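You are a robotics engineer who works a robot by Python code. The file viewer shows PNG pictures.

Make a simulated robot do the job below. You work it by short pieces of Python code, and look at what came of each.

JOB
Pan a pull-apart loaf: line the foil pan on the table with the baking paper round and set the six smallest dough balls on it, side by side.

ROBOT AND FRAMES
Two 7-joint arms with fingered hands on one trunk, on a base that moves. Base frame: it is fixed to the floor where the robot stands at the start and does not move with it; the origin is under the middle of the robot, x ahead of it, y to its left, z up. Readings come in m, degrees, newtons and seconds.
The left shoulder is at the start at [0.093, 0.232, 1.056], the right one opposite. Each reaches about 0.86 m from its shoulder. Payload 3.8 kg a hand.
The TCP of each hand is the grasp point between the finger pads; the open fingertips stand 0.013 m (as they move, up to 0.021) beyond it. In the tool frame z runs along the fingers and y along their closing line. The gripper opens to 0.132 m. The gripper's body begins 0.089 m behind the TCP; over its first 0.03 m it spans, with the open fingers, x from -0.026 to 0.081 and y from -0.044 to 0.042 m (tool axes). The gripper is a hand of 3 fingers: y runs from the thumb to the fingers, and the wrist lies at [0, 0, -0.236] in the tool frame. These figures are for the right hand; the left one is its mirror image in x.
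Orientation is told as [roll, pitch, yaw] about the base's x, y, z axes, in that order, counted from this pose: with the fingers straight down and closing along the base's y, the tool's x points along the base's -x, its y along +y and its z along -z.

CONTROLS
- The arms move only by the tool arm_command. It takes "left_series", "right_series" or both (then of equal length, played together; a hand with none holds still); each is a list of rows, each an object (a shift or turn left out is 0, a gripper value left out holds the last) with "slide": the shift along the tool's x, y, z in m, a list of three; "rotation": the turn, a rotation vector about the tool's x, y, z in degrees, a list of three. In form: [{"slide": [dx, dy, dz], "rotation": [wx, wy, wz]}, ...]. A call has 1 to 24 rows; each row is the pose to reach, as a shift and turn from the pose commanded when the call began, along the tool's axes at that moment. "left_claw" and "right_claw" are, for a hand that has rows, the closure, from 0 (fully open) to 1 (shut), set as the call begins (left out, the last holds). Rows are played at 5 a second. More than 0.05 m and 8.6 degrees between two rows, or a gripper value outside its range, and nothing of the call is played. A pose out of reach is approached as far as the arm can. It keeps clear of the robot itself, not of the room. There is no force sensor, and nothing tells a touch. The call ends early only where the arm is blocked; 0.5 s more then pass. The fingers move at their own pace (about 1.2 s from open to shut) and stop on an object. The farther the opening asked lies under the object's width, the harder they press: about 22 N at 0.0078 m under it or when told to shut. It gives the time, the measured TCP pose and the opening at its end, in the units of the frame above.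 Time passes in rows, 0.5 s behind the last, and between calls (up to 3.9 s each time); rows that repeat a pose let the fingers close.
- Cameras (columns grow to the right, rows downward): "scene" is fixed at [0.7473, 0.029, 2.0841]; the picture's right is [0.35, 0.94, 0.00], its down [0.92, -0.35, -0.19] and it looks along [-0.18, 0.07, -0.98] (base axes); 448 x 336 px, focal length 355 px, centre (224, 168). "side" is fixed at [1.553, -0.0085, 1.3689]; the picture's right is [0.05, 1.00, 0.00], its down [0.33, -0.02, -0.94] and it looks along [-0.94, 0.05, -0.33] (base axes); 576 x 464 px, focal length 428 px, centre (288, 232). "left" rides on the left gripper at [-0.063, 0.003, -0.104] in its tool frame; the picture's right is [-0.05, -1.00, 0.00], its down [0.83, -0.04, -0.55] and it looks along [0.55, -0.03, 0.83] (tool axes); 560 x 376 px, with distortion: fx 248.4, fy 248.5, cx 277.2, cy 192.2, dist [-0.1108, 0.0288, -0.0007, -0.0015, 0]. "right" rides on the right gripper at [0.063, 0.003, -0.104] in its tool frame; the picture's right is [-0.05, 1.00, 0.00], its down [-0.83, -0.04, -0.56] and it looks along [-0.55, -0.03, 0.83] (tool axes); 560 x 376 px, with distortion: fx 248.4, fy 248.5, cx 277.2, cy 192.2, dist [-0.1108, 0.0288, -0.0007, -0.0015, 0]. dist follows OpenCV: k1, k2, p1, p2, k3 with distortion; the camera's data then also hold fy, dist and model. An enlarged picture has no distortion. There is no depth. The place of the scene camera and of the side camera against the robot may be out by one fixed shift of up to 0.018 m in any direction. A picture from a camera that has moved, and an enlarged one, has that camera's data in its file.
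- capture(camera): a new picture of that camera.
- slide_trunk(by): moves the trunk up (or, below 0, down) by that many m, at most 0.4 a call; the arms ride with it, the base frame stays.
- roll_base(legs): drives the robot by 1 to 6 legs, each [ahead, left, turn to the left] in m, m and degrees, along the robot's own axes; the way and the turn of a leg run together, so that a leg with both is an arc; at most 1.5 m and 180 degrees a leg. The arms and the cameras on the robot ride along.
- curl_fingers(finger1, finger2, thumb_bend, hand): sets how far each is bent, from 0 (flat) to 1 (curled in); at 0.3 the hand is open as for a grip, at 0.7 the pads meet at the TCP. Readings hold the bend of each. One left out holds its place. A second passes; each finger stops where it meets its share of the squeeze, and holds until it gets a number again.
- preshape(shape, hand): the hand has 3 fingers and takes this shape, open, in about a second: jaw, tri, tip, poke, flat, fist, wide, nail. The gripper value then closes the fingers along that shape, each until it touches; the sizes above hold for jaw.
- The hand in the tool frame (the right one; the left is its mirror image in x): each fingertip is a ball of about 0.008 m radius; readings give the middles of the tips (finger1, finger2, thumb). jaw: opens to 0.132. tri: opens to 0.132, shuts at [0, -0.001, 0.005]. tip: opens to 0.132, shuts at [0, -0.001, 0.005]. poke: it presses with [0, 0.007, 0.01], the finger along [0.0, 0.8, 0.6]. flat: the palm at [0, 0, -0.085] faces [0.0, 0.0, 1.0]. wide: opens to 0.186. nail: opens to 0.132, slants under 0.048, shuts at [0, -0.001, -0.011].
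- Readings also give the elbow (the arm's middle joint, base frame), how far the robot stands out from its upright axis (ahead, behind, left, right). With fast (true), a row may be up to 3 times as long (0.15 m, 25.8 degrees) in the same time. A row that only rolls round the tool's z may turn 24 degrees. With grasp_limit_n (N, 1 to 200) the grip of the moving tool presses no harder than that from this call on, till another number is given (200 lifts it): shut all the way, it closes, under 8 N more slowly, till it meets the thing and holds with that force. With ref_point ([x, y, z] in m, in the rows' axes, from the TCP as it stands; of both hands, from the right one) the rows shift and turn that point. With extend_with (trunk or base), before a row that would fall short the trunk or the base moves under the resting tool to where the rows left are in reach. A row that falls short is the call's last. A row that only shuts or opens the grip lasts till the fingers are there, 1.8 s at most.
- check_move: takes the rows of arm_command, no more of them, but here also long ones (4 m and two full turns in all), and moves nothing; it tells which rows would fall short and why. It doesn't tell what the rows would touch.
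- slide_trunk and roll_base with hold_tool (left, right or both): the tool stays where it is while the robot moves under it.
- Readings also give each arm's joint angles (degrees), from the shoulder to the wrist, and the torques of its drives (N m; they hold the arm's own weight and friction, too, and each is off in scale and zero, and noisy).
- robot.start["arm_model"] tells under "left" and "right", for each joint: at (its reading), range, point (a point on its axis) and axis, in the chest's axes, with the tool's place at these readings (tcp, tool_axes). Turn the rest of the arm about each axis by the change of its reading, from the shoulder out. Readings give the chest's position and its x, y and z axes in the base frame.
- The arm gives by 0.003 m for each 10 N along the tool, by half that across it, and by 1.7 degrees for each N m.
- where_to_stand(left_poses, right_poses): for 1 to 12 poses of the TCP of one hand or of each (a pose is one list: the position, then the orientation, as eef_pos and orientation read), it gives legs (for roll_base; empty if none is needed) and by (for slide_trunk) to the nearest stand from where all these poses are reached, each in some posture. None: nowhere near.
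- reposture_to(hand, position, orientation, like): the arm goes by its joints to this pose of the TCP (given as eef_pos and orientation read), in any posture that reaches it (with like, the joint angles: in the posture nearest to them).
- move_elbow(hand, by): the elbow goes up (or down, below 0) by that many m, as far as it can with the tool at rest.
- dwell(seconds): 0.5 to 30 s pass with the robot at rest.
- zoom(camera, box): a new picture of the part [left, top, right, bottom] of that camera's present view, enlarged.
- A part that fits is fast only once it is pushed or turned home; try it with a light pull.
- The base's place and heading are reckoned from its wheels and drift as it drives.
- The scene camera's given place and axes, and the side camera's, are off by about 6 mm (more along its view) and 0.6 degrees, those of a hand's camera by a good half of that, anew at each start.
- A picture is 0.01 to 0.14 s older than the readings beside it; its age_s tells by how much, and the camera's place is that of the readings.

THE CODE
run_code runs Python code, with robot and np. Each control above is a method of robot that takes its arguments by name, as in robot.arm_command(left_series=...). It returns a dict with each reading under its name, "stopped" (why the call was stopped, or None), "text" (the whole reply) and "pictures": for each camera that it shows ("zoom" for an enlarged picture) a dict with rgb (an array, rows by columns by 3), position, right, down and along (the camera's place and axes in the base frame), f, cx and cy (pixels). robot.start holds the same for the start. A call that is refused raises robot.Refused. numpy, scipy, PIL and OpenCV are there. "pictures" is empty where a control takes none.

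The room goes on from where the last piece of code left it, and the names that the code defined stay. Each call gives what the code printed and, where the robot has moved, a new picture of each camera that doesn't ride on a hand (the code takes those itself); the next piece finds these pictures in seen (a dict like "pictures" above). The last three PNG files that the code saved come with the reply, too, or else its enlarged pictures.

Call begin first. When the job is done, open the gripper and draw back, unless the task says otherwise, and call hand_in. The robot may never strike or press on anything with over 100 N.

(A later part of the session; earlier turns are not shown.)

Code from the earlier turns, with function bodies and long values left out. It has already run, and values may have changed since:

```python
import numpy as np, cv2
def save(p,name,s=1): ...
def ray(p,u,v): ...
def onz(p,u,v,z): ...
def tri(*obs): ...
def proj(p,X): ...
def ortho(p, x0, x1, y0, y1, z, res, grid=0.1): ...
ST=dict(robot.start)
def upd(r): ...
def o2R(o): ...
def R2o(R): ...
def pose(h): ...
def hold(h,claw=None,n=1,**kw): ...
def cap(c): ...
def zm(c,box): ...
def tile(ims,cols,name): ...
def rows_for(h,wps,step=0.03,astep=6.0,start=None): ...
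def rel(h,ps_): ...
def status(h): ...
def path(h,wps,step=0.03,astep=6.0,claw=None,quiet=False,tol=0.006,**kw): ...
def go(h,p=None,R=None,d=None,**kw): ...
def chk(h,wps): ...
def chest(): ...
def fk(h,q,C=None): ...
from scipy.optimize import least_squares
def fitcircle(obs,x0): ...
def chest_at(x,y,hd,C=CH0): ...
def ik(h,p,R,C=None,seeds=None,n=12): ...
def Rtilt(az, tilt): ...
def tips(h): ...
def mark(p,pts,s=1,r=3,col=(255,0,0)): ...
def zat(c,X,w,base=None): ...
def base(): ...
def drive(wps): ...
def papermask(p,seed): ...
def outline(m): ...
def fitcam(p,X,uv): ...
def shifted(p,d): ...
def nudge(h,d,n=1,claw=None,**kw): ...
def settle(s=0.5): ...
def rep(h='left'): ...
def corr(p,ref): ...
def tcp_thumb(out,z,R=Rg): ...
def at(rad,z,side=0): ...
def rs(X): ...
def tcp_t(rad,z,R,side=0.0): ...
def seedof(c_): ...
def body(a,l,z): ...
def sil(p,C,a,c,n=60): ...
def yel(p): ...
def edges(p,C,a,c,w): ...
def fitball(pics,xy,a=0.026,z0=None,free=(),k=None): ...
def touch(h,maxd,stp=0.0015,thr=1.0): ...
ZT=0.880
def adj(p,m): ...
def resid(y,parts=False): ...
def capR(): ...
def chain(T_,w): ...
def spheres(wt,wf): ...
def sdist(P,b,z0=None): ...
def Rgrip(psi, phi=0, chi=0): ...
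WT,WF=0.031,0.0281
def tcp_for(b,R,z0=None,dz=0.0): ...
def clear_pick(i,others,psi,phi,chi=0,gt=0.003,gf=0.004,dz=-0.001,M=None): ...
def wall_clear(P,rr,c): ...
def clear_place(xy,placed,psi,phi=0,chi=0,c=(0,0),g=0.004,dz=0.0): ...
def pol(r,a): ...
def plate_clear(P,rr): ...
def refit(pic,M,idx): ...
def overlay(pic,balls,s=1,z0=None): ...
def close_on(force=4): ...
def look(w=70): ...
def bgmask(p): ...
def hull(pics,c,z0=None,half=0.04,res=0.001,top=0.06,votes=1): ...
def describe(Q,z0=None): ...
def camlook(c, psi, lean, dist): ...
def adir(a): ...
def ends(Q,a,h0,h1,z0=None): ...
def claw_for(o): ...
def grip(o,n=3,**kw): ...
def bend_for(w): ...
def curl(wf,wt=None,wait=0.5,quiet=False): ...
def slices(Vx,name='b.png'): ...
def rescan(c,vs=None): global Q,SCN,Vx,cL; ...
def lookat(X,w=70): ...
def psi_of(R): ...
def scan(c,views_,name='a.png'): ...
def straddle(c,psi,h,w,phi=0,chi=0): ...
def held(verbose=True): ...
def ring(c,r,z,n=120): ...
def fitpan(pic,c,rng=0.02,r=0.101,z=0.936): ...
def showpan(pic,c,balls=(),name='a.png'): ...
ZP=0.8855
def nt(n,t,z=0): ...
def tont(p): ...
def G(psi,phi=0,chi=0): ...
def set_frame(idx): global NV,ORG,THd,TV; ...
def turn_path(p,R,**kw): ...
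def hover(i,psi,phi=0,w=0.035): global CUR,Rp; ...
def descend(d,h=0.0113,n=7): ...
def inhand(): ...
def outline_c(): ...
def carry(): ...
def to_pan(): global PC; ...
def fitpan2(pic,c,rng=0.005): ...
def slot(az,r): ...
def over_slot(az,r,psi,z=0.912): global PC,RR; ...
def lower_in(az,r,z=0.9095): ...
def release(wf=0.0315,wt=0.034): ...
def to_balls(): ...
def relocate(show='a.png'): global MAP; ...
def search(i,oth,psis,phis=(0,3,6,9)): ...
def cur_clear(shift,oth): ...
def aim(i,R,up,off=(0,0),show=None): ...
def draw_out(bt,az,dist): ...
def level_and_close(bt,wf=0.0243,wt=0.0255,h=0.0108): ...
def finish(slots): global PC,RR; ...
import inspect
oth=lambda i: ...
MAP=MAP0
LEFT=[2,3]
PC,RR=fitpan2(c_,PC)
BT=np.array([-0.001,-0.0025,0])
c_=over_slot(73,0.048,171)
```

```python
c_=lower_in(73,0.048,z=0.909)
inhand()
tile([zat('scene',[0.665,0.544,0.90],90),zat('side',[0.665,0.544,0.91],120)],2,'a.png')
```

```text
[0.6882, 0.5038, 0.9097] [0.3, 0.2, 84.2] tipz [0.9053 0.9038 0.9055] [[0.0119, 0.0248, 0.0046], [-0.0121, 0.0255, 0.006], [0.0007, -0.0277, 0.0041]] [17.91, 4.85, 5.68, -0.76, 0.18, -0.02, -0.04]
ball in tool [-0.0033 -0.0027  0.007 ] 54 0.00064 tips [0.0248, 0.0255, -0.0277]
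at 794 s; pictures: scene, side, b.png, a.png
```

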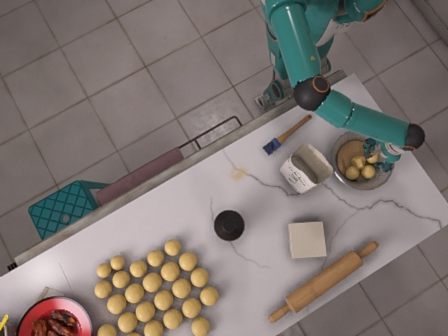

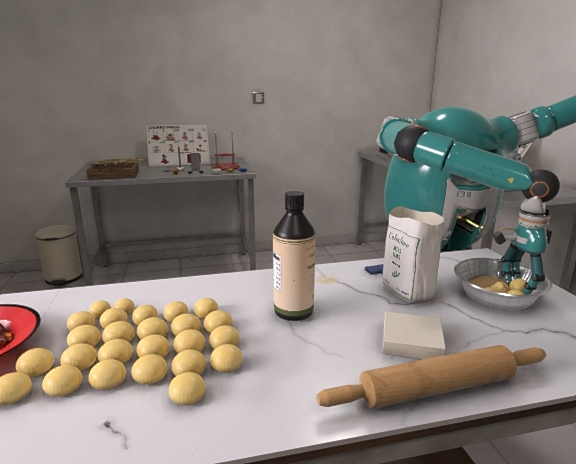

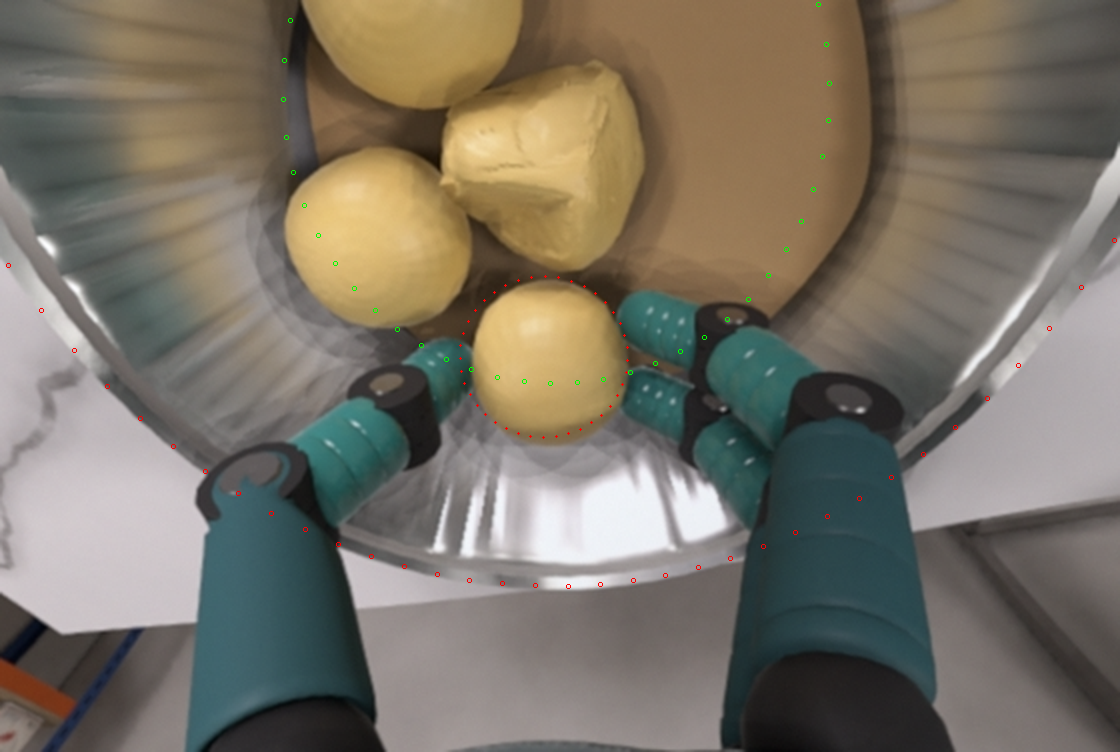

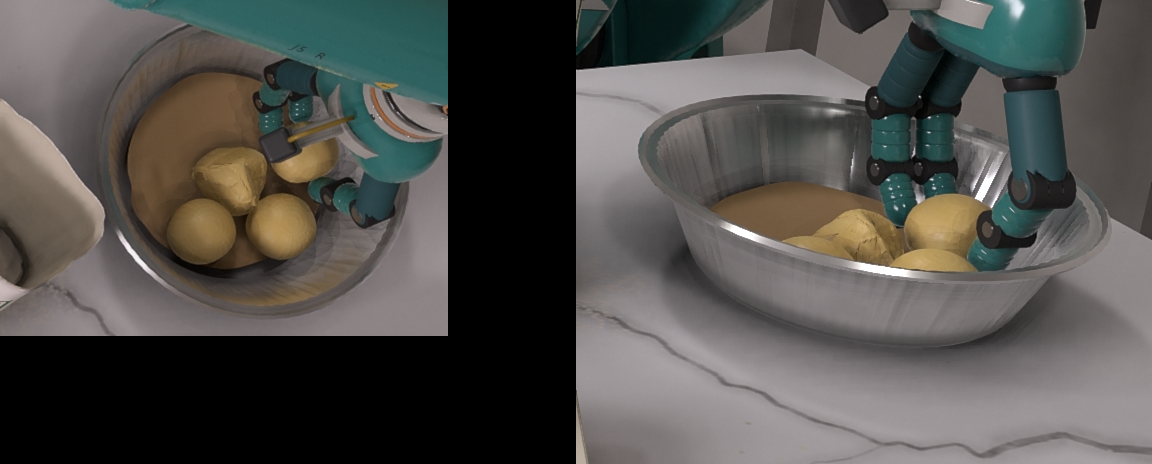

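```python
nudge('right',-adir(73)*0.0015+[0,0,-0.0005],n=2);nudge('right',[0,0,-0.0028],n=3);settle();rep('right')
a=release(wf=0.031,wt=0.033)
b=capR()
tile([a,b],2,'a.png')
c_=finish([(0,0),(-65,0.047),(9,0.045),(73,0.047)])
tile([zat('scene',[0.665,0.544,0.90],90),zat('side',[0.665,0.544,0.91],120)],2,'b.png')
```

```text
[0.6884, 0.5021, 0.9055] [0.3, 0.2, 84.2] tipz [0.9011 0.8996 0.9013] [[0.0119, 0.0248, 0.0046], [-0.0121, 0.0255, 0.006], [0.0007, -0.0277, 0.0041]] [17.88, 4.39, 5.57, -0.78, 0.18, -0.05, -0.07]
asked 0.028 0.03 opening 0.0443 [[0.0113, 0.0279, 0.0053], [-0.0122, 0.0285, 0.0068], [-0.0002, -0.0296, 0.0036]] [0.58, 0.58, 0.57]
asked 0.031 0.033 opening 0.0503 [[0.0121, 0.0306, 0.0042], [-0.0123, 0.0307, 0.0061], [-0.0002, -0.0333, 0.0037]] [0.56, 0.56, 0.55]
pan [0.6815 0.4557] r 0.104 2105
at 807 s; pictures: scene, side, a.png, c.png, b.png
```

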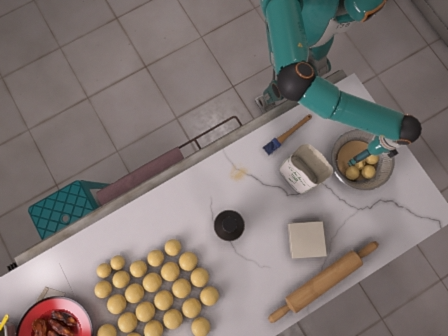

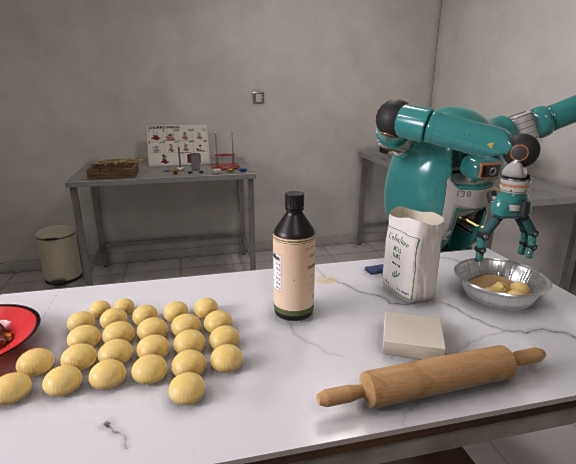

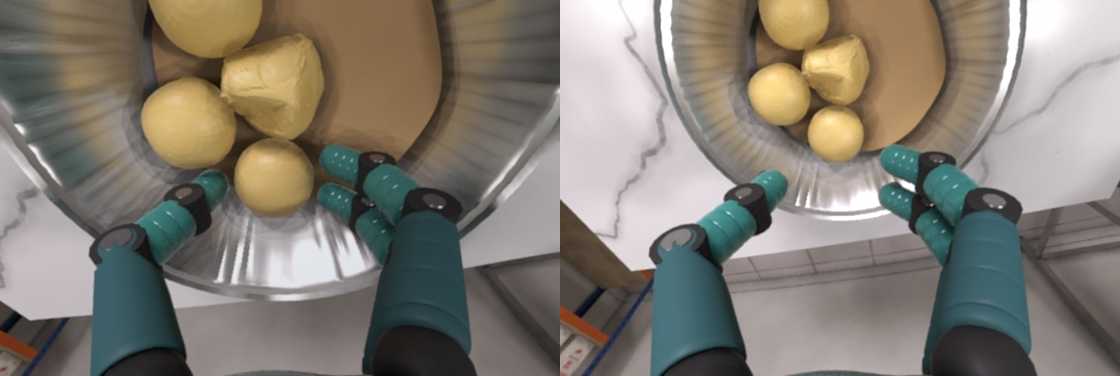

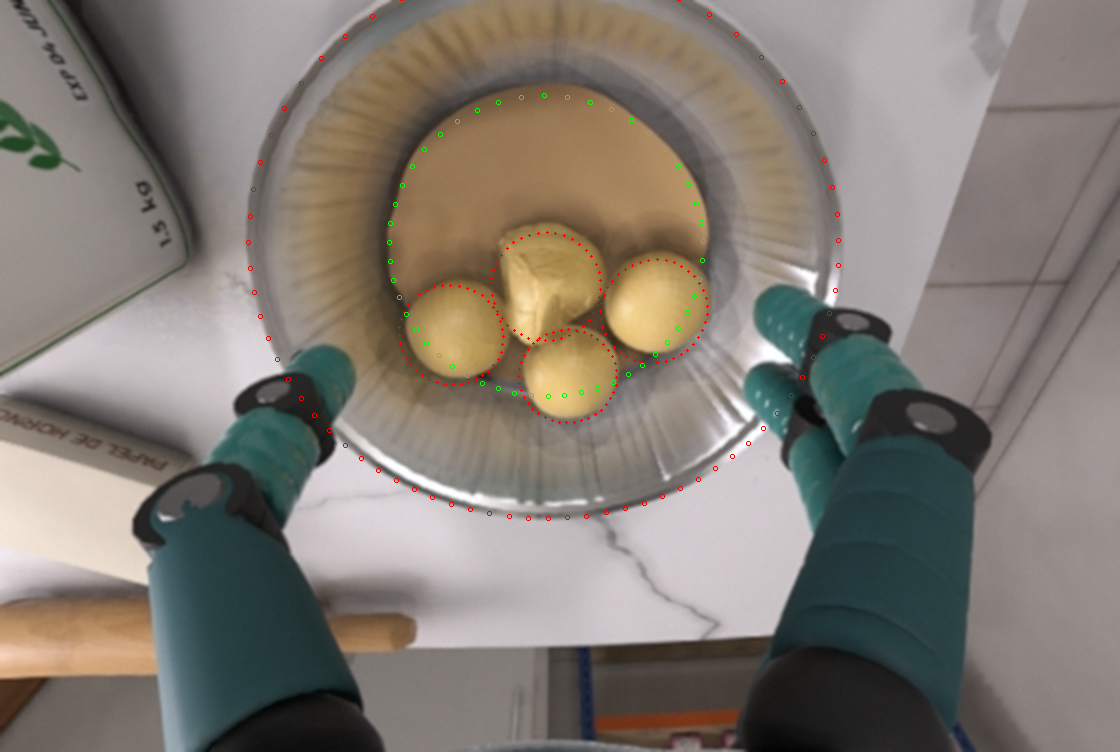

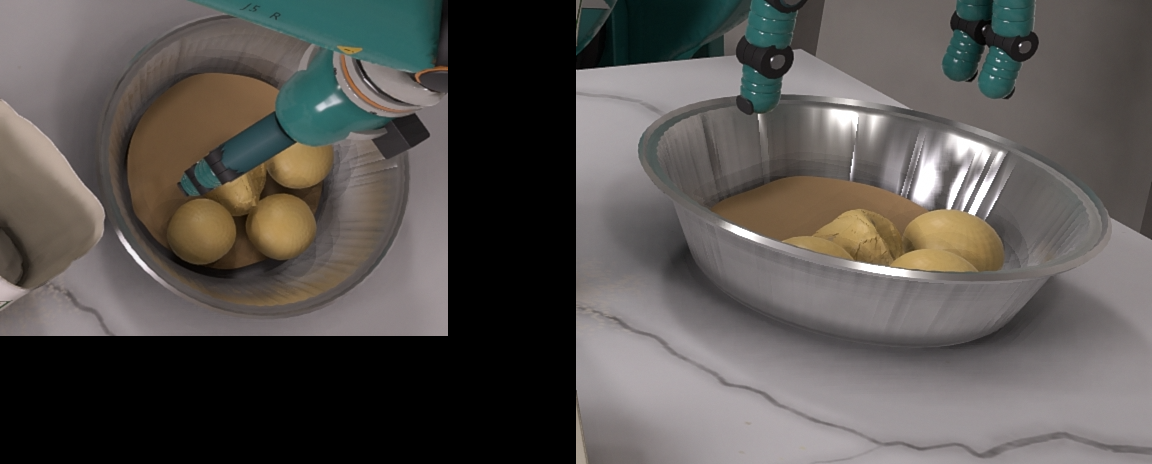

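```python
to_balls();relocate('b.png')
for i in LEFT:
    r=search(i,oth(i),range(60,232,4))
    print(i,r[:8])
```

```text
base [ 0.093 -0.198  2.1  ] [ 0.131 -0.213] t 817.0
map shift [-0.0166 -0.015 ] turn -1.67 resid mm {2: 0.4, 3: 0.8, 6: 0.9, 7: 1.2, 8: 1.7, 9: 0.2, 10: 0.7, 11: 0.9, 12: 0.7, 13: 0.5, 14: 0.3, 15: 0.8}
frame [-0.057  0.013  0.   ] 1.47 base true [ 0.144 -0.215] heading 0.6
2 [(1.2, 208, 9), (1.2, 208, 6), (0.9, 208, 3), (0.6, 208, 0), (-0.9, 212, 3), (-1.0, 212, 0), (-1.0, 204, 9), (-1.1, 212, 6)]
3 [(0.7, 188, 9), (-0.1, 188, 6), (-0.7, 188, 3), (-1.0, 192, 9), (-1.1, 184, 9), (-1.5, 188, 0), (-1.7, 184, 6), (-1.9, 192, 6)]
at 819 s; pictures: scene, side, b.png
```

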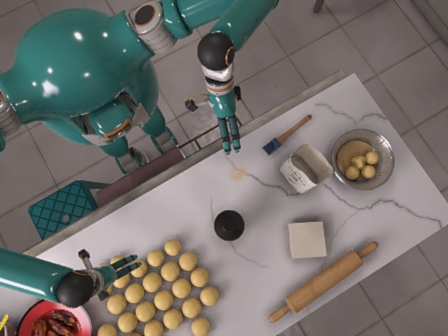

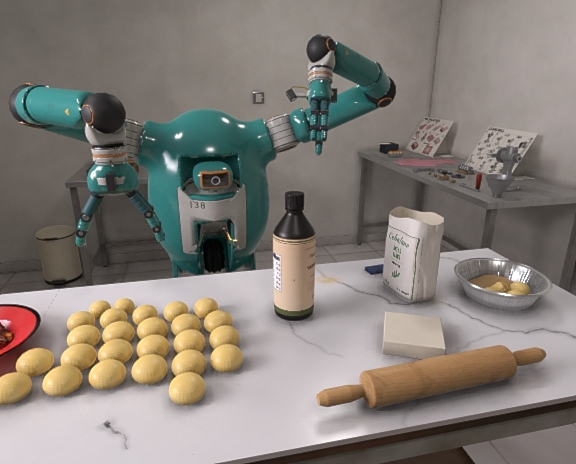

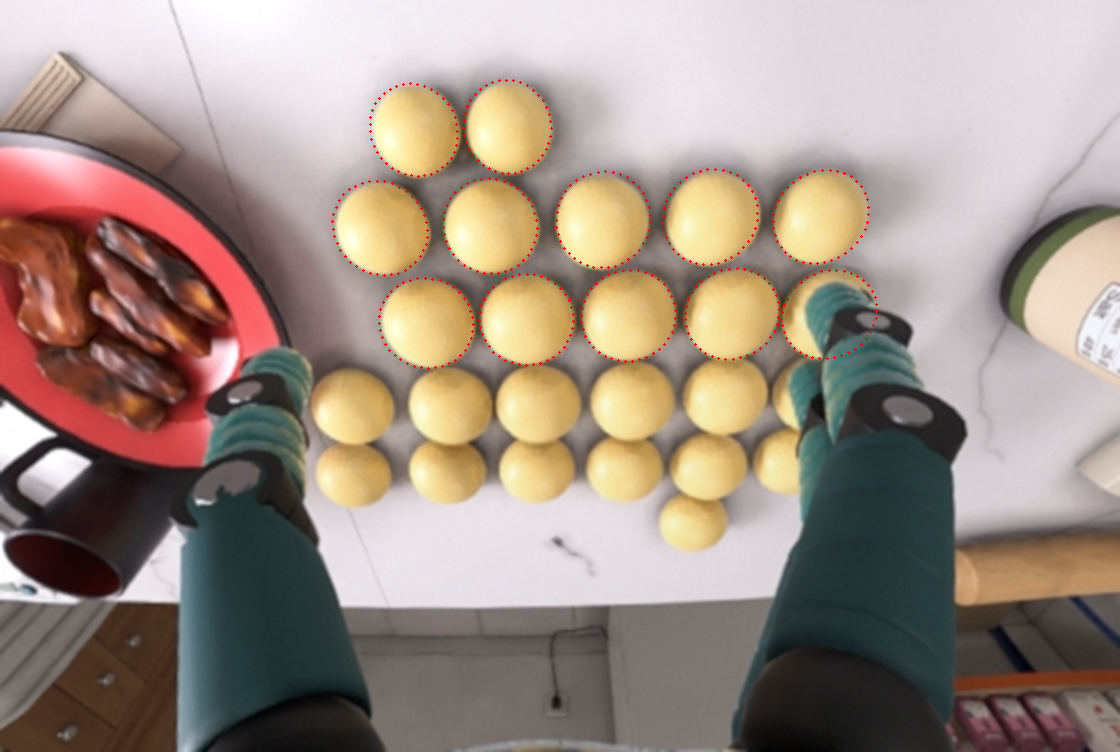

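```python
d=hover(2,208,0,w=0.033)
rep('right');print(ST['right_joint angles'])
def clr_check(d,i,idx,shs=([0,0],[0.001,0],[-0.001,0],[-0.002,0],[-0.003,0],[0,0.001],[0,-0.001])):
    global MAP
    pic=capR();f=refit(pic,MAP,idx)
    for j in f: print(j,(f[j][0]-MAP[j,:2]).round(4),f[j][1])
    M2=MAP.copy()
    for j in f:
        if f[j][1]>=30: M2[j,:2]=f[j][0]
    MAP0=MAP.copy();MAP=M2
    p,R=pose('right')
    for sh in shs: print(sh,cur_clear(d+R[:,2]*0.03+R@[sh[0],sh[1],0],oth(i)))
    MAP=MAP0
clr_check(d,2,[2,3,8,9,10])
```

```text
ball 2 moved by [0.0014 0.0011] 60 0.00065
ball 2 moved by [ 0.0018 -0.0001] 60 0.00084
left over [ 0.0007 -0.0012  0.0004]
[0.5926, -0.406, 0.9315] [0.0, 0.2, 119.1] tipz [0.9264 0.9264 0.928 ] [[0.0115, 0.0337, 0.0051], [-0.0118, 0.0318, 0.0051], [0.0, -0.0345, 0.0035]] [15.3, 5.15, 6.19, -0.42, 0.17, -0.06, -0.05]
[91.6, 61.9, -86.1, 94.3, 96.5, -76.9, -156.8]
2 [0. 0.] 60
3 [-0.0001  0.001 ] 60
8 [-0.0011 -0.0028] 27
9 [-0.0005 -0.0004] 59
10 [-0.0002  0.0002] 24
[0, 0] {3: 0.6, 8: -0.8, 9: 0.6}
[0.001, 0] {3: -0.3, 8: -0.2, 9: -0.4}
[-0.001, 0] {3: 1.6, 8: -1.4, 9: 1.6}
[-0.002, 0] {3: 2.6, 8: -2.0, 9: 2.6}
[-0.003, 0] {3: 3.5, 8: -2.5, 9: 3.5}
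[0, 0.001] {3: 0.9, 8: -0.1, 9: 0.6}
[0, -0.001] {3: 0.4, 8: -1.5, 9: 0.6}
at 827 s; pictures: scene, side, a.png
```

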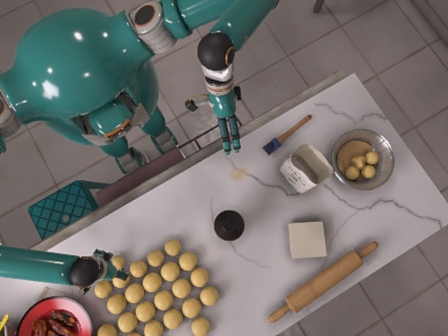

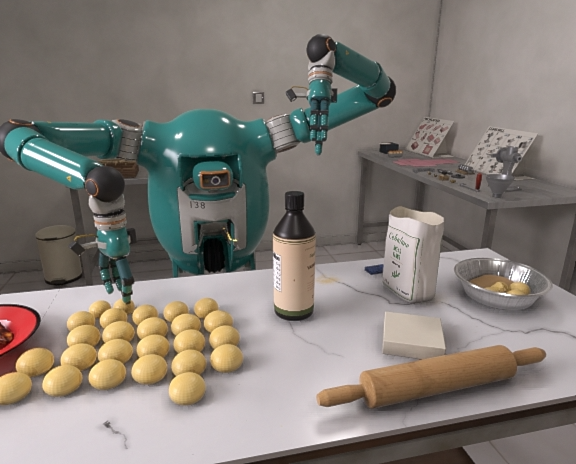

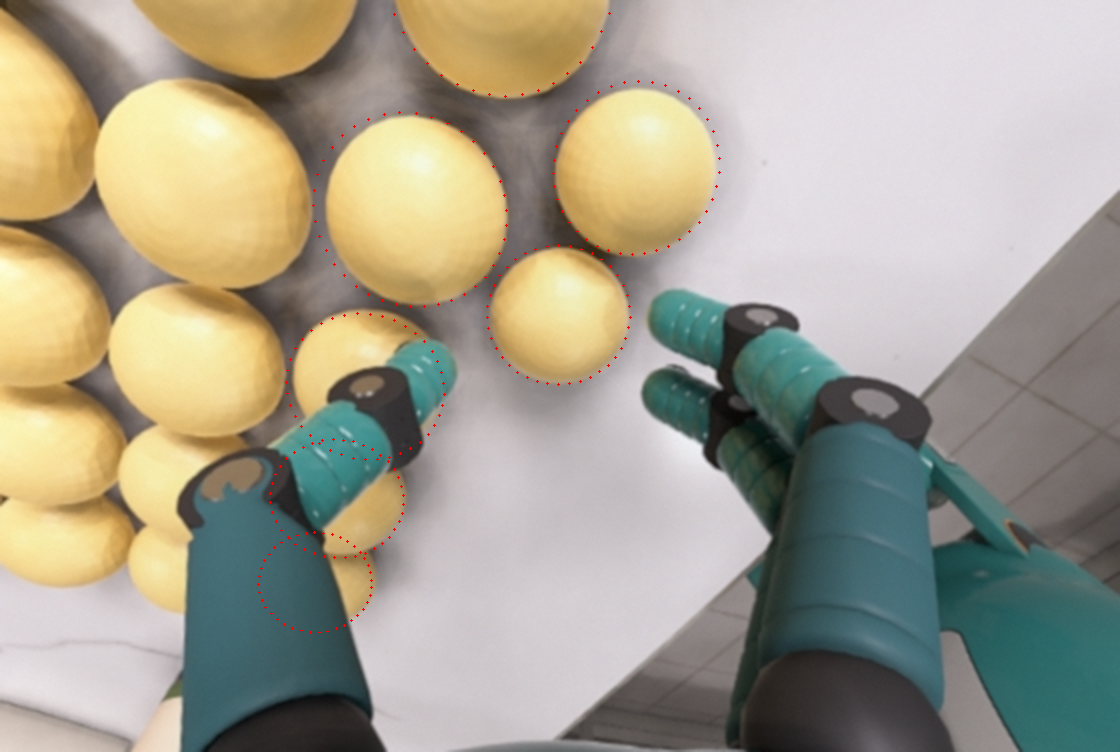

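```python
p,R=pose('right')
for sx in (0,-0.0005,-0.001,-0.0015):
    for sy in (0.001,0.002,0.003,0.004):
        print(sx,sy,cur_clear(d+R[:,2]*0.03+R@[sx,sy,0],[2,3,8,9]))
print(WT,WF)
```

```text
0 0.001 {2: 4.0, 3: 1.6, 8: -0.1, 9: 0.5}
0 0.002 {2: 3.0, 3: 1.9, 8: 0.7, 9: 0.5}
0 0.003 {2: 2.0, 3: 2.3, 8: 1.4, 9: 0.6}
0 0.004 {2: 1.0, 3: 2.6, 8: 2.2, 9: 0.7}
-0.0005 0.001 {2: 3.8, 3: 2.1, 8: -0.4, 9: 1.0}
-0.0005 0.002 {2: 3.0, 3: 2.4, 8: 0.4, 9: 1.0}
-0.0005 0.003 {2: 2.0, 3: 2.7, 8: 1.1, 9: 1.1}
-0.0005 0.004 {2: 1.0, 3: 3.1, 8: 1.9, 9: 1.2}
-0.001 0.001 {2: 3.7, 3: 2.6, 8: -0.7, 9: 1.5}
-0.001 0.002 {2: 3.0, 3: 2.9, 8: 0.1, 9: 1.5}
-0.001 0.003 {2: 2.0, 3: 3.2, 8: 0.9, 9: 1.6}
-0.001 0.004 {2: 1.0, 3: 3.5, 8: 1.6, 9: 1.7}
-0.0015 0.001 {2: 3.5, 3: 3.1, 8: -0.9, 9: 2.0}
-0.0015 0.002 {2: 3.0, 3: 3.4, 8: -0.2, 9: 2.0}
-0.0015 0.003 {2: 2.0, 3: 3.7, 8: 0.6, 9: 2.1}
-0.0015 0.004 {2: 1.0, 3: 4.0, 8: 1.4, 9: 2.2}
0.031 0.0281
at 827 s; pictures: none, as the robot has not moved
```

```python
p,R=pose('right');d2=d+R@[-0.001,0.0035,0]
bt=descend(d2,h=0.0112)
tile(list(look()),2,'a.png')
```

```text
tips h [0.0087 0.0086 0.0101] ball in tool [ 0.0014 -0.0024 -0.0047] [14.52, 4.1, 5.38, -0.43, 0.1, -0.11, -0.05]
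at 831 s; pictures: scene, side, a.png
```

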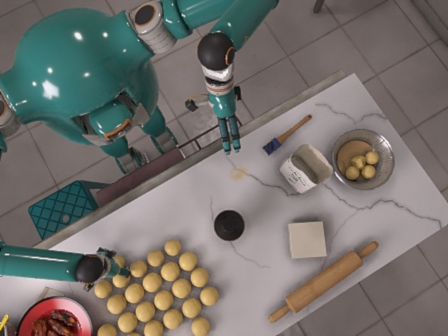

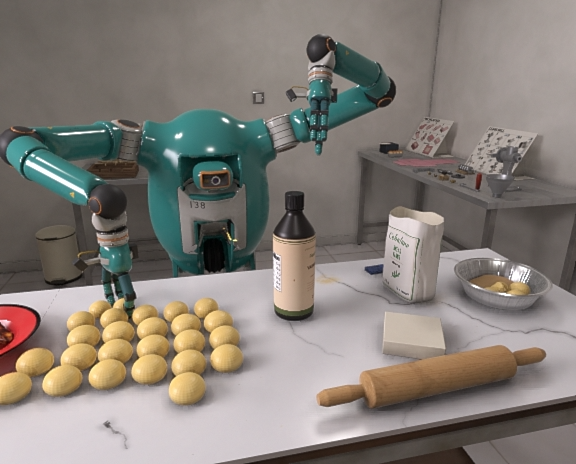

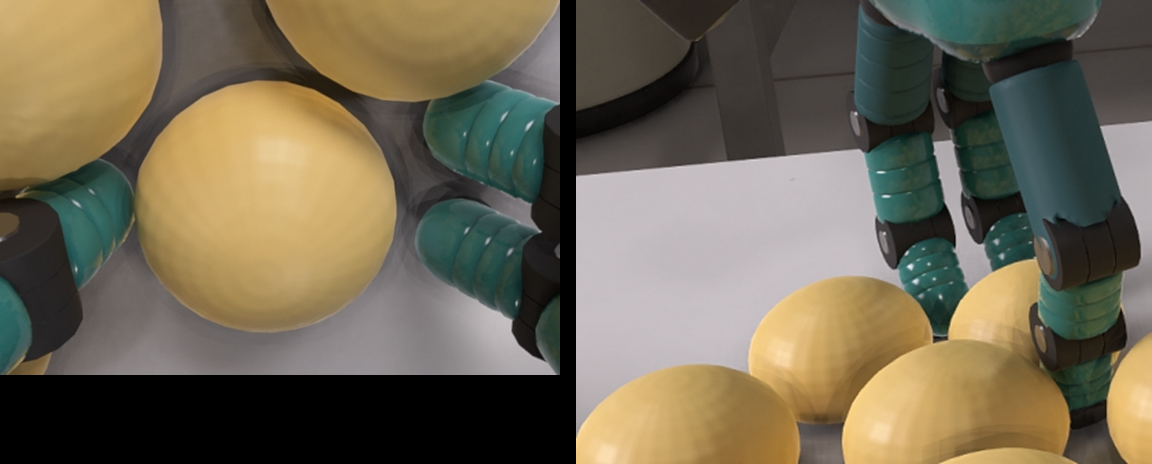

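```python
level_and_close(np.array([0.0004,-0.0003,0]),wf=0.0243,wt=0.025,h=0.0105)
```

```text
tips h [0.0109 0.0105 0.0113] [15.44, 4.25, 5.81, -0.36, 0.14, -0.05, -0.07]
asked 0.0285 0.031 opening 0.0488 [[0.0115, 0.03, 0.0051], [-0.0122, 0.0294, 0.0046], [-0.0003, -0.0325, 0.0037]] [0.57, 0.57, 0.55]
asked 0.0243 0.025 opening 0.0384 [[0.0114, 0.0251, 0.0053], [-0.0123, 0.025, 0.0052], [-0.0005, -0.0267, 0.0042]] [0.6, 0.6, 0.59]
ball in tool [-0.0019 -0.0027  0.0024] 55 0.00075 tips [0.0251, 0.025, -0.0267]
at 839 s; pictures: scene, side, a.png
```

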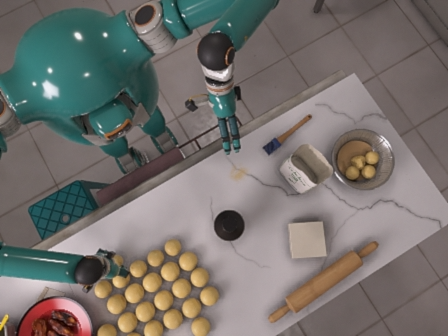

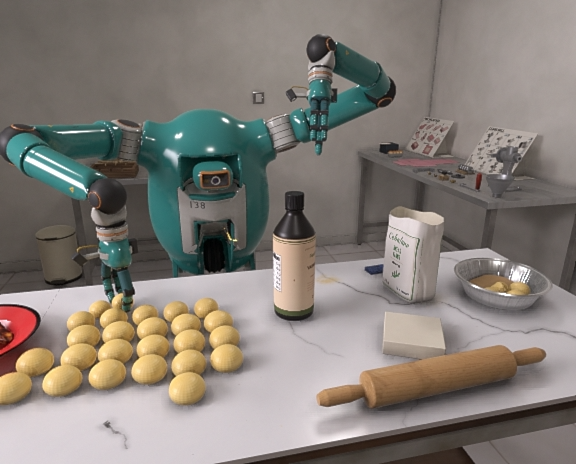

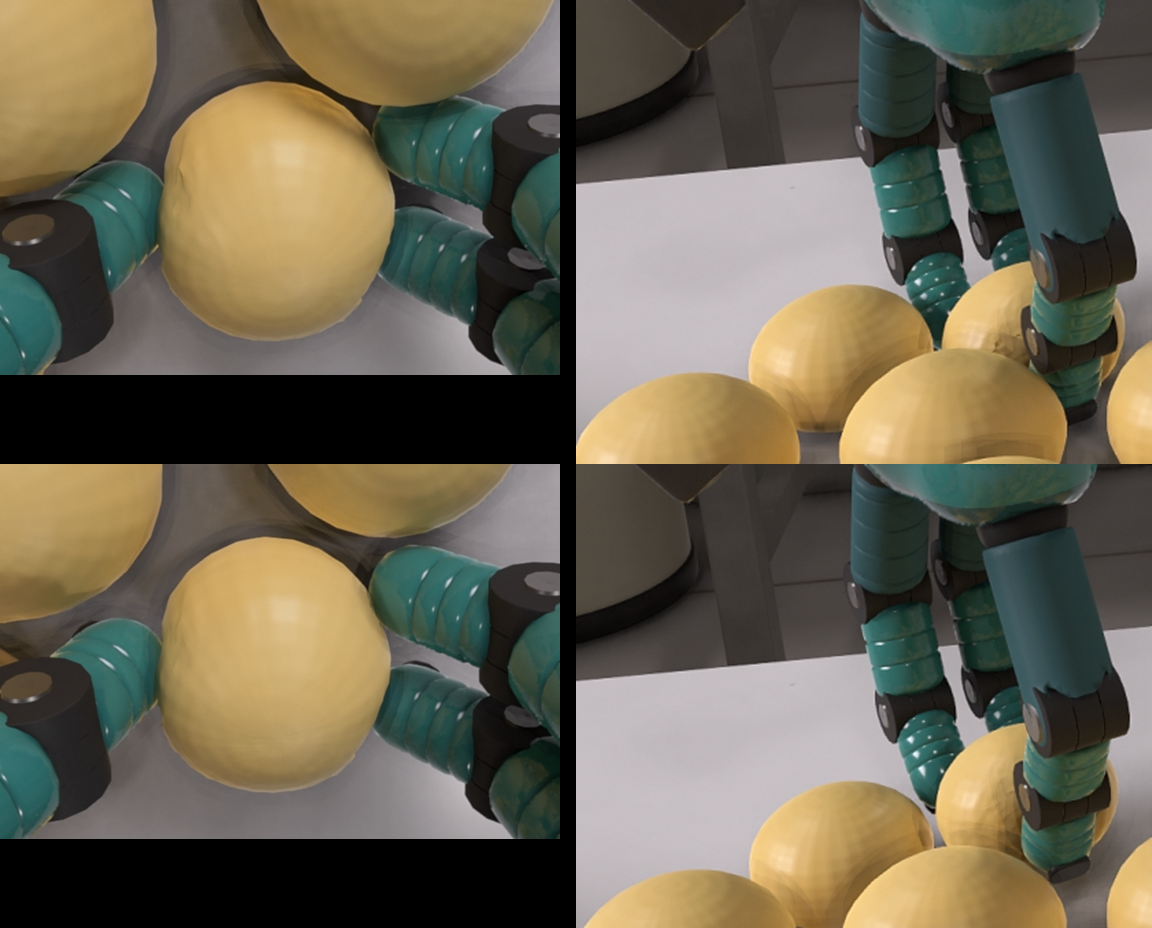

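```python
nudge('right',[0,0,0.028],n=8);settle(1.0);B,_=inhand()
assert B is not None and np.linalg.norm(B)<0.02
LEFT=[3]
c_=carry()
tile(list(look()),2,'a.png')
```

```text
ball in tool [-0.0012 -0.0026  0.0025] 55 0.00074 tips [0.0251, 0.025, -0.0267]
area 65812 cm 267.5 204.1 rows 50 355 cols 134 409
ball in tool [-0.003  -0.0043  0.0041] 51 0.0006 tips [0.0251, 0.025, -0.0267]
base [0.0796 0.1933 1.6   ] [0.141 0.177] t 856.8
area 67177 cm 264.5 203.2 rows 49 354 cols 134 408
ball in tool [-0.0019 -0.0014  0.0052] 53 0.00064 tips [0.0251, 0.025, -0.0267]
hand [0.554 0.039]
at 857 s; pictures: scene, side, a.png
```

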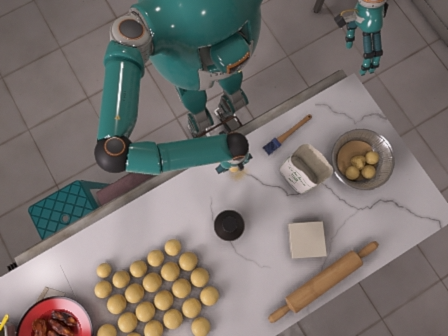

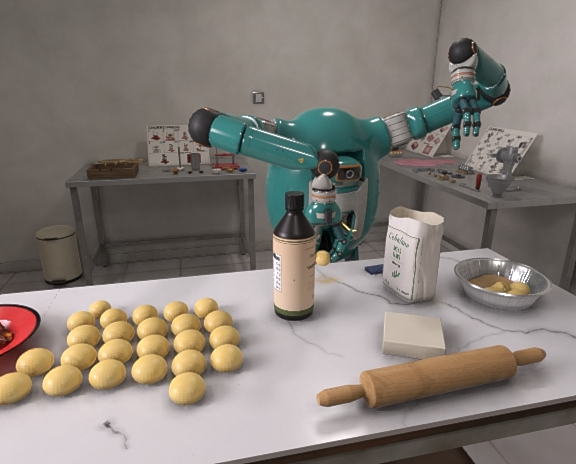

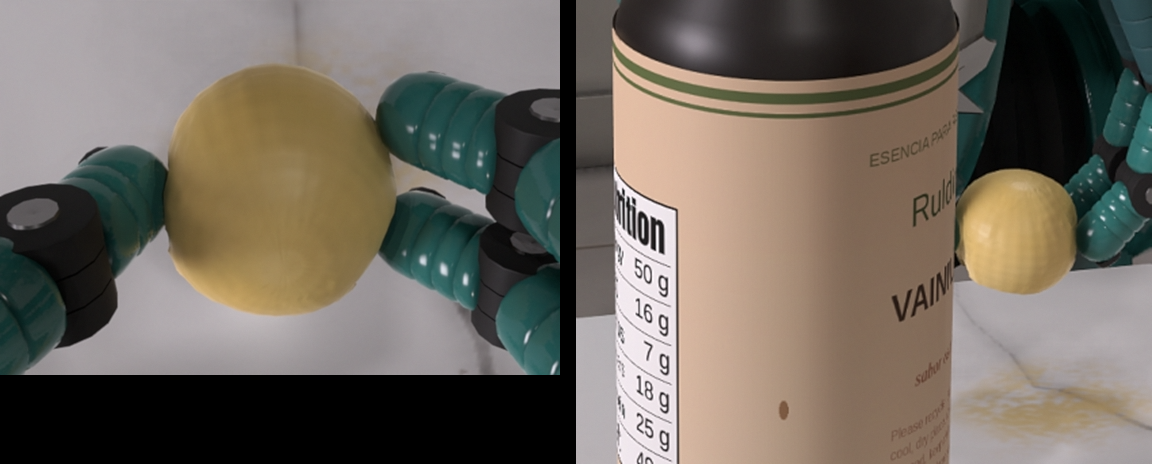

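```python
c_=to_pan();PC,RR=fitpan2(c_,PC)
PL=[(0,0),(-65,0.046),(9,0.044),(73,0.046)]
showpan(c_,PC,[[*slot(a_,r_)[:2],0.0225] for a_,r_ in PL+[(-131,0.047)]],name='a.png')
def pan_clear(az,r,psi,placed,wt=0.034,wf=0.0315,z=0.906):
    R=G(psi);p=slot(az,r)-R@BT;p[2]=z
    S=spheres(wt,wf);P=np.concatenate([p+S[:,:3]@R.T+[0,0,u] for u in (0,0.006,0.012,0.02)]);rr=np.tile(S[:,3],4)
    out=[]
    for a_,r_ in placed:
        c=slot(a_,r_);out.append((sdist(P-[0,0,ZP-ZT],np.array([c[0],c[1],0.0235 if r_==0 else 0.0225]))-rr).min())
    rad=np.hypot(P[:,0]-PC[0],P[:,1]-PC[1]);wall=0.070+(P[:,2]-0.883)*(0.028/0.053)
    m=P[:,2]<0.940
    out.append((((wall-rad)*0.884-rr)[m]).min())
    return np.round(np.array(out)*1000,1)
for a5 in (-128,-131,-134):
    b5=max(((pan_clear(a5,0.047,ps,PL).min(),ps) for ps in range(100,170,3)))
    for a6 in (138,142,146,150,156,162):
        b6=sorted([(pan_clear(a6,0.047,ps,PL+[(a5,0.047)]).min(),ps) for ps in list(range(30,90,3))+list(range(210,270,3))],reverse=True)
        print(a5,b5,a6,b6[0],[b for b in b6 if b[1]<100][0])
```

```text
base [0.0675 0.6187 1.3   ] [0.14  0.602] t 861.4
base [0.1307 0.6387 1.2   ] [0.203 0.621] t 865.1
ball in tool [-0.0067 -0.0015  0.0112] 48 0.0007 tips [0.0251, 0.025, -0.0267]
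ball in tool [-0.0092 -0.0031  0.0103] 42 0.00054 tips [0.0251, 0.025, -0.0267]
pan [0.6856 0.4418] [0.753 0.409] 1830
pan [0.6856 0.4418] r 0.104 1830
-128 (np.float64(4.6), 127) 138 (np.float64(1.4), 237) (np.float64(-5.5), 63)
-128 (np.float64(4.6), 127) 142 (np.float64(0.8), 237) (np.float64(-3.9), 63)
-128 (np.float64(4.6), 127) 146 (np.float64(1.2), 234) (np.float64(-2.9), 63)
-128 (np.float64(4.6), 127) 150 (np.float64(-0.2), 237) (np.float64(-1.9), 66)
-128 (np.float64(4.6), 127) 156 (np.float64(0.5), 66) (np.float64(0.5), 66)
-128 (np.float64(4.6), 127) 162 (np.float64(1.7), 69) (np.float64(1.7), 69)
-131 (np.float64(5.5), 127) 138 (np.float64(-0.0), 234) (np.float64(-5.5), 63)
-131 (np.float64(5.5), 127) 142 (np.float64(0.5), 234) (np.float64(-3.9), 63)
-131 (np.float64(5.5), 127) 146 (np.float64(-0.1), 234) (np.float64(-2.9), 63)
-131 (np.float64(5.5), 127) 150 (np.float64(-0.8), 234) (np.float64(-1.9), 66)
-131 (np.float64(5.5), 127) 156 (np.float64(0.5), 66) (np.float64(0.5), 66)
-131 (np.float64(5.5), 127) 162 (np.float64(1.6), 69) (np.float64(1.6), 69)
-134 (np.float64(5.5), 124) 138 (np.float64(-1.3), 234) (np.float64(-5.5), 63)
-134 (np.float64(5.5), 124) 142 (np.float64(-0.9), 231) (np.float64(-3.9), 63)
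-134 (np.float64(5.5), 124) 146 (np.float64(-0.6), 231) (np.float64(-2.9), 63)
-134 (np.float64(5.5), 124) 150 (np.float64(-1.9), 231) (np.float64(-1.9), 66)
-134 (np.float64(5.5), 124) 156 (np.float64(0.5), 66) (np.float64(0.5), 66)
-134 (np.float64(5.5), 124) 162 (np.float64(1.0), 66) (np.float64(1.0), 66)
at 869 s; pictures: scene, side, a.png
```

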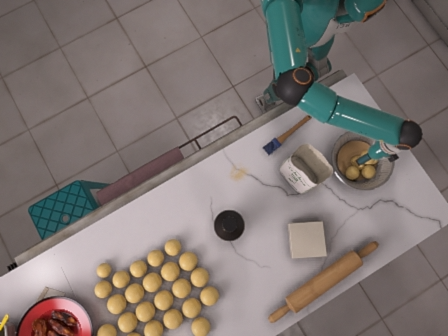

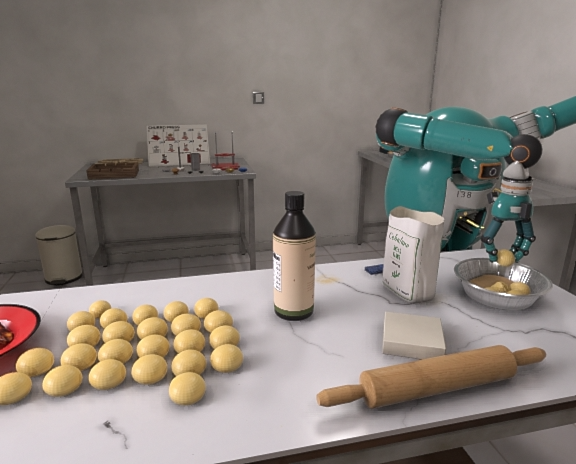

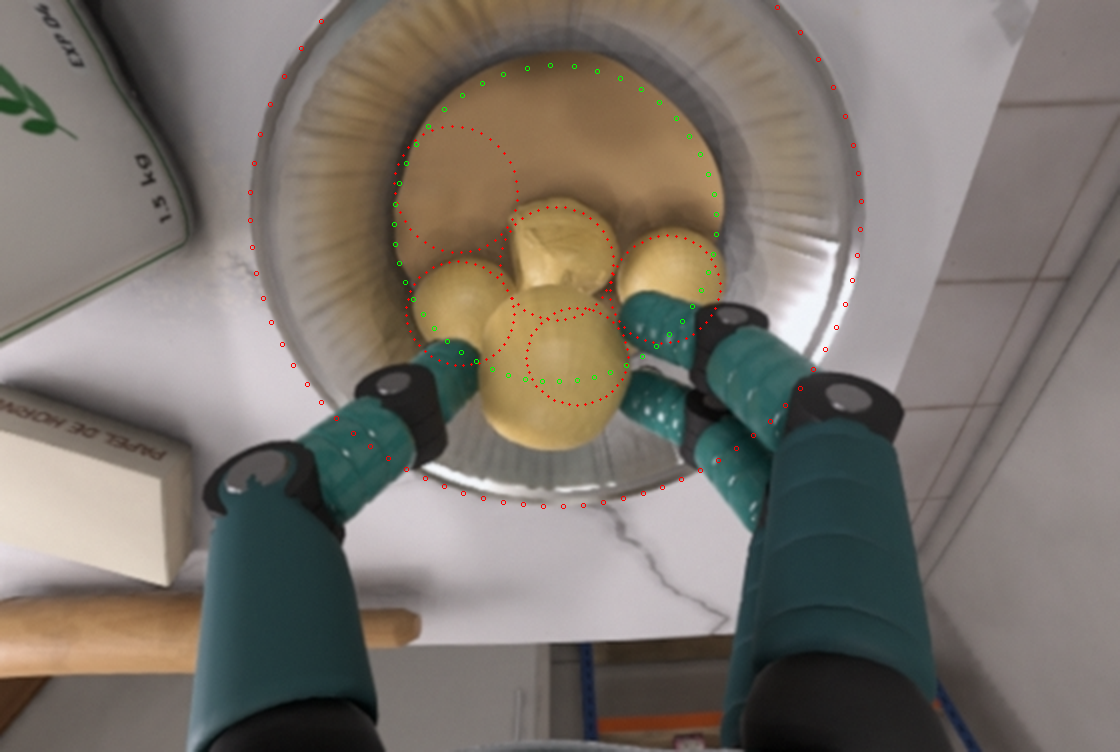

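```python
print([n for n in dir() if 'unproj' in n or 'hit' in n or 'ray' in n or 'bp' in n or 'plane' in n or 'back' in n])
def onplane(pic,uv,z):
    s=least_squares(lambda x:proj(pic,np.array([[x[0],x[1],z]]))[0]-np.array(uv),PC-[0,0.1]);return s.x
A=onplane(c_,(188/2,240/2),ZT);B_=onplane(c_,(75/2,10/2),ZT)
print('bag base edge rel pan',(A-PC).round(3),(B_-PC).round(3))
R=G(127);p=slot(-130,0.047)-R@BT
e=(B_-A)/np.linalg.norm(B_-A);nrm=np.array([-e[1],e[0]]);nrm*=np.sign(nrm@(PC-A))
for q in ([0.081,0.03,0],[0.081,-0.044,0],[0,-0.06,0],[0.09,-0.025,0]):
    X=(p+R@q)[:2];print(q,'gap to bag side',round(float((X-A)@nrm),3))
```

```text
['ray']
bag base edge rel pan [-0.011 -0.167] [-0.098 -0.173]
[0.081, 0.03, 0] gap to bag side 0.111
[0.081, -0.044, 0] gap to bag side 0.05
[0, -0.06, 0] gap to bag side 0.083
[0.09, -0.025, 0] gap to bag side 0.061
at 869 s; pictures: none, as the robot has not moved
```

```python
BT=np.array([-0.001,-0.002,0])
c_=over_slot(-130,0.047,127)
showpan(c_,PC,[[*slot(a_,r_)[:2],0.0225] for a_,r_ in PL+[(-130,0.047)]],name='a.png')
c_=lower_in(-130,0.047,z=0.912)
tile([zat('scene',[0.665,0.544,0.90],90),zat('side',[0.665,0.544,0.91],120)],2,'c.png')
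```

```text
pan [0.6866 0.4458] r 0.1055 1943
pan [0.6871 0.4473] r 0.1055 1884
[0.6552, 0.4123, 0.913] [-0.2, 0.0, 38.3] tipz [0.9076 0.9077 0.9089] [[0.0114, 0.0251, 0.0053], [-0.0123, 0.025, 0.0052], [-0.0004, -0.0267, 0.0042]] [16.11, 4.63, 6.04, -0.48, 0.19, -0.05, -0.04]
at 877 s; pictures: scene, side, a.png, b.png, c.png
```

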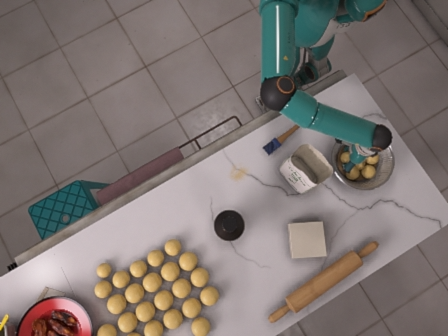

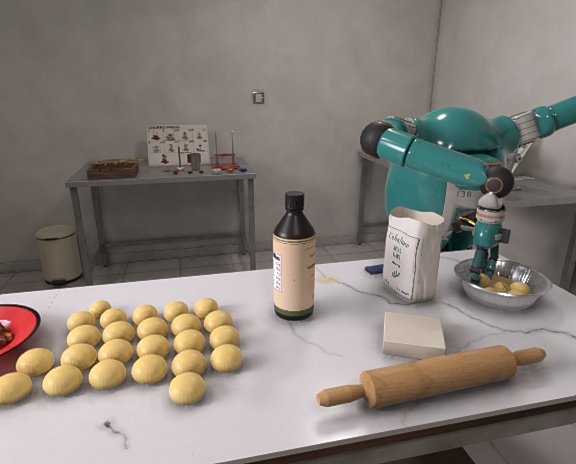

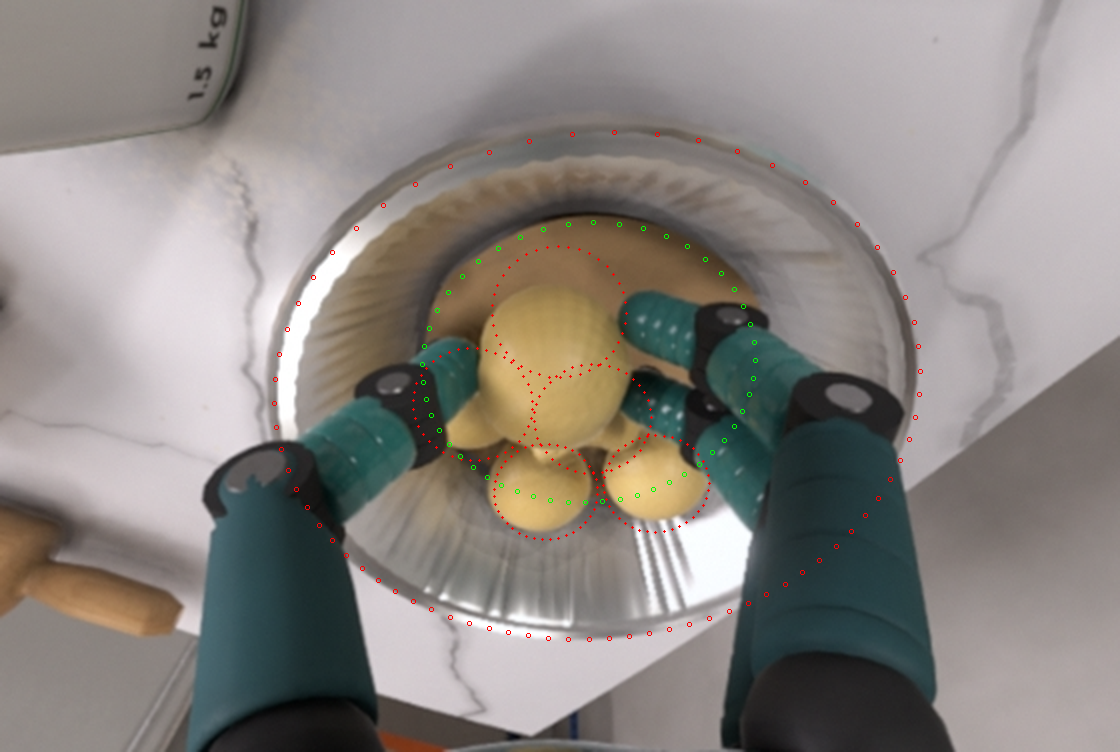

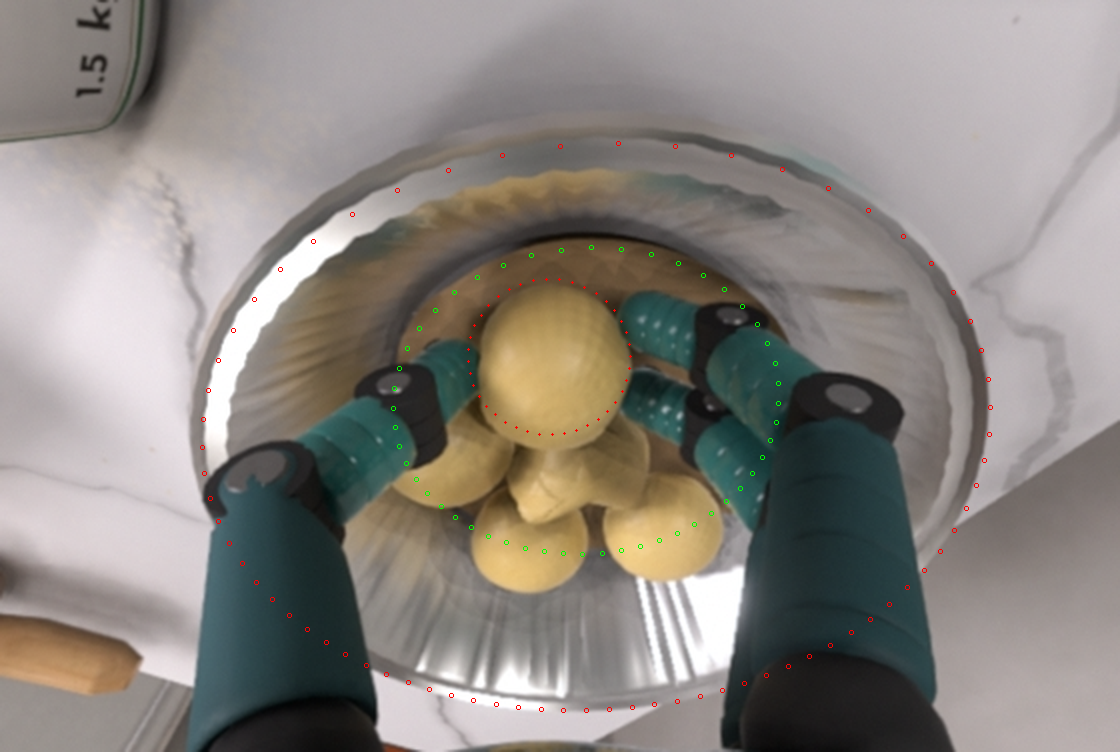

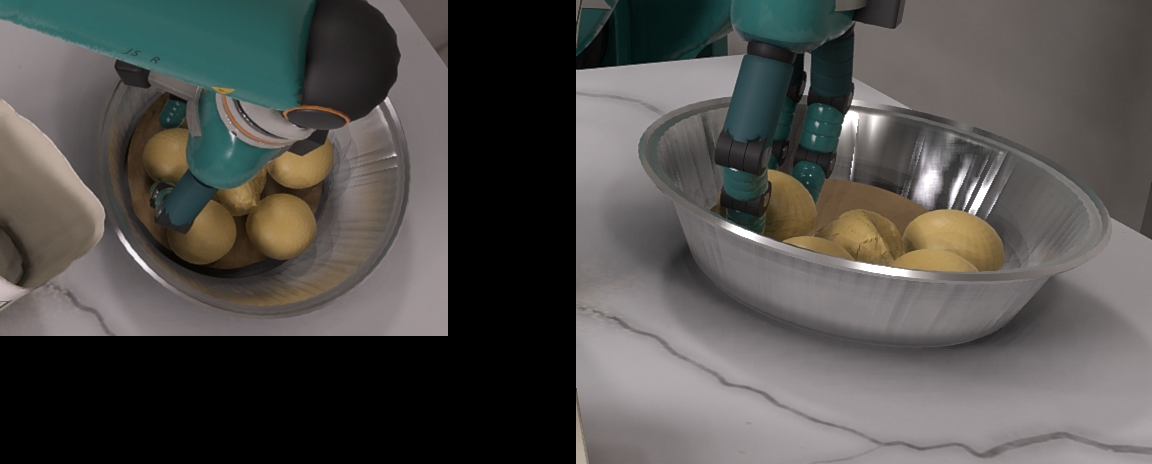

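```python
nudge('right',adir(-112)*0.0028,n=3);settle()
nudge('right',[0,0,0.9068-pose('right')[0][2]],n=4);settle();rep('right');inhand()
c_=capR();showpan(c_,PC,[],name='b.png')
tile([zat('scene',[0.665,0.544,0.90],90),zat('side',[0.665,0.544,0.91],120)],2,'c.png')
```

```text
[0.6548, 0.4118, 0.9071] [-0.2, 0.0, 38.3] tipz [0.9017 0.9018 0.903 ] [[0.0114, 0.0251, 0.0053], [-0.0123, 0.025, 0.0052], [-0.0004, -0.0267, 0.0042]] [16.15, 5.45, 6.05, -0.38, 0.19, -0.07, -0.05]
ball in tool [-0.0079 -0.0018  0.0155] 21 0.00034 tips [0.0251, 0.025, -0.0267]
at 880 s; pictures: scene, side, b.png, c.png
```

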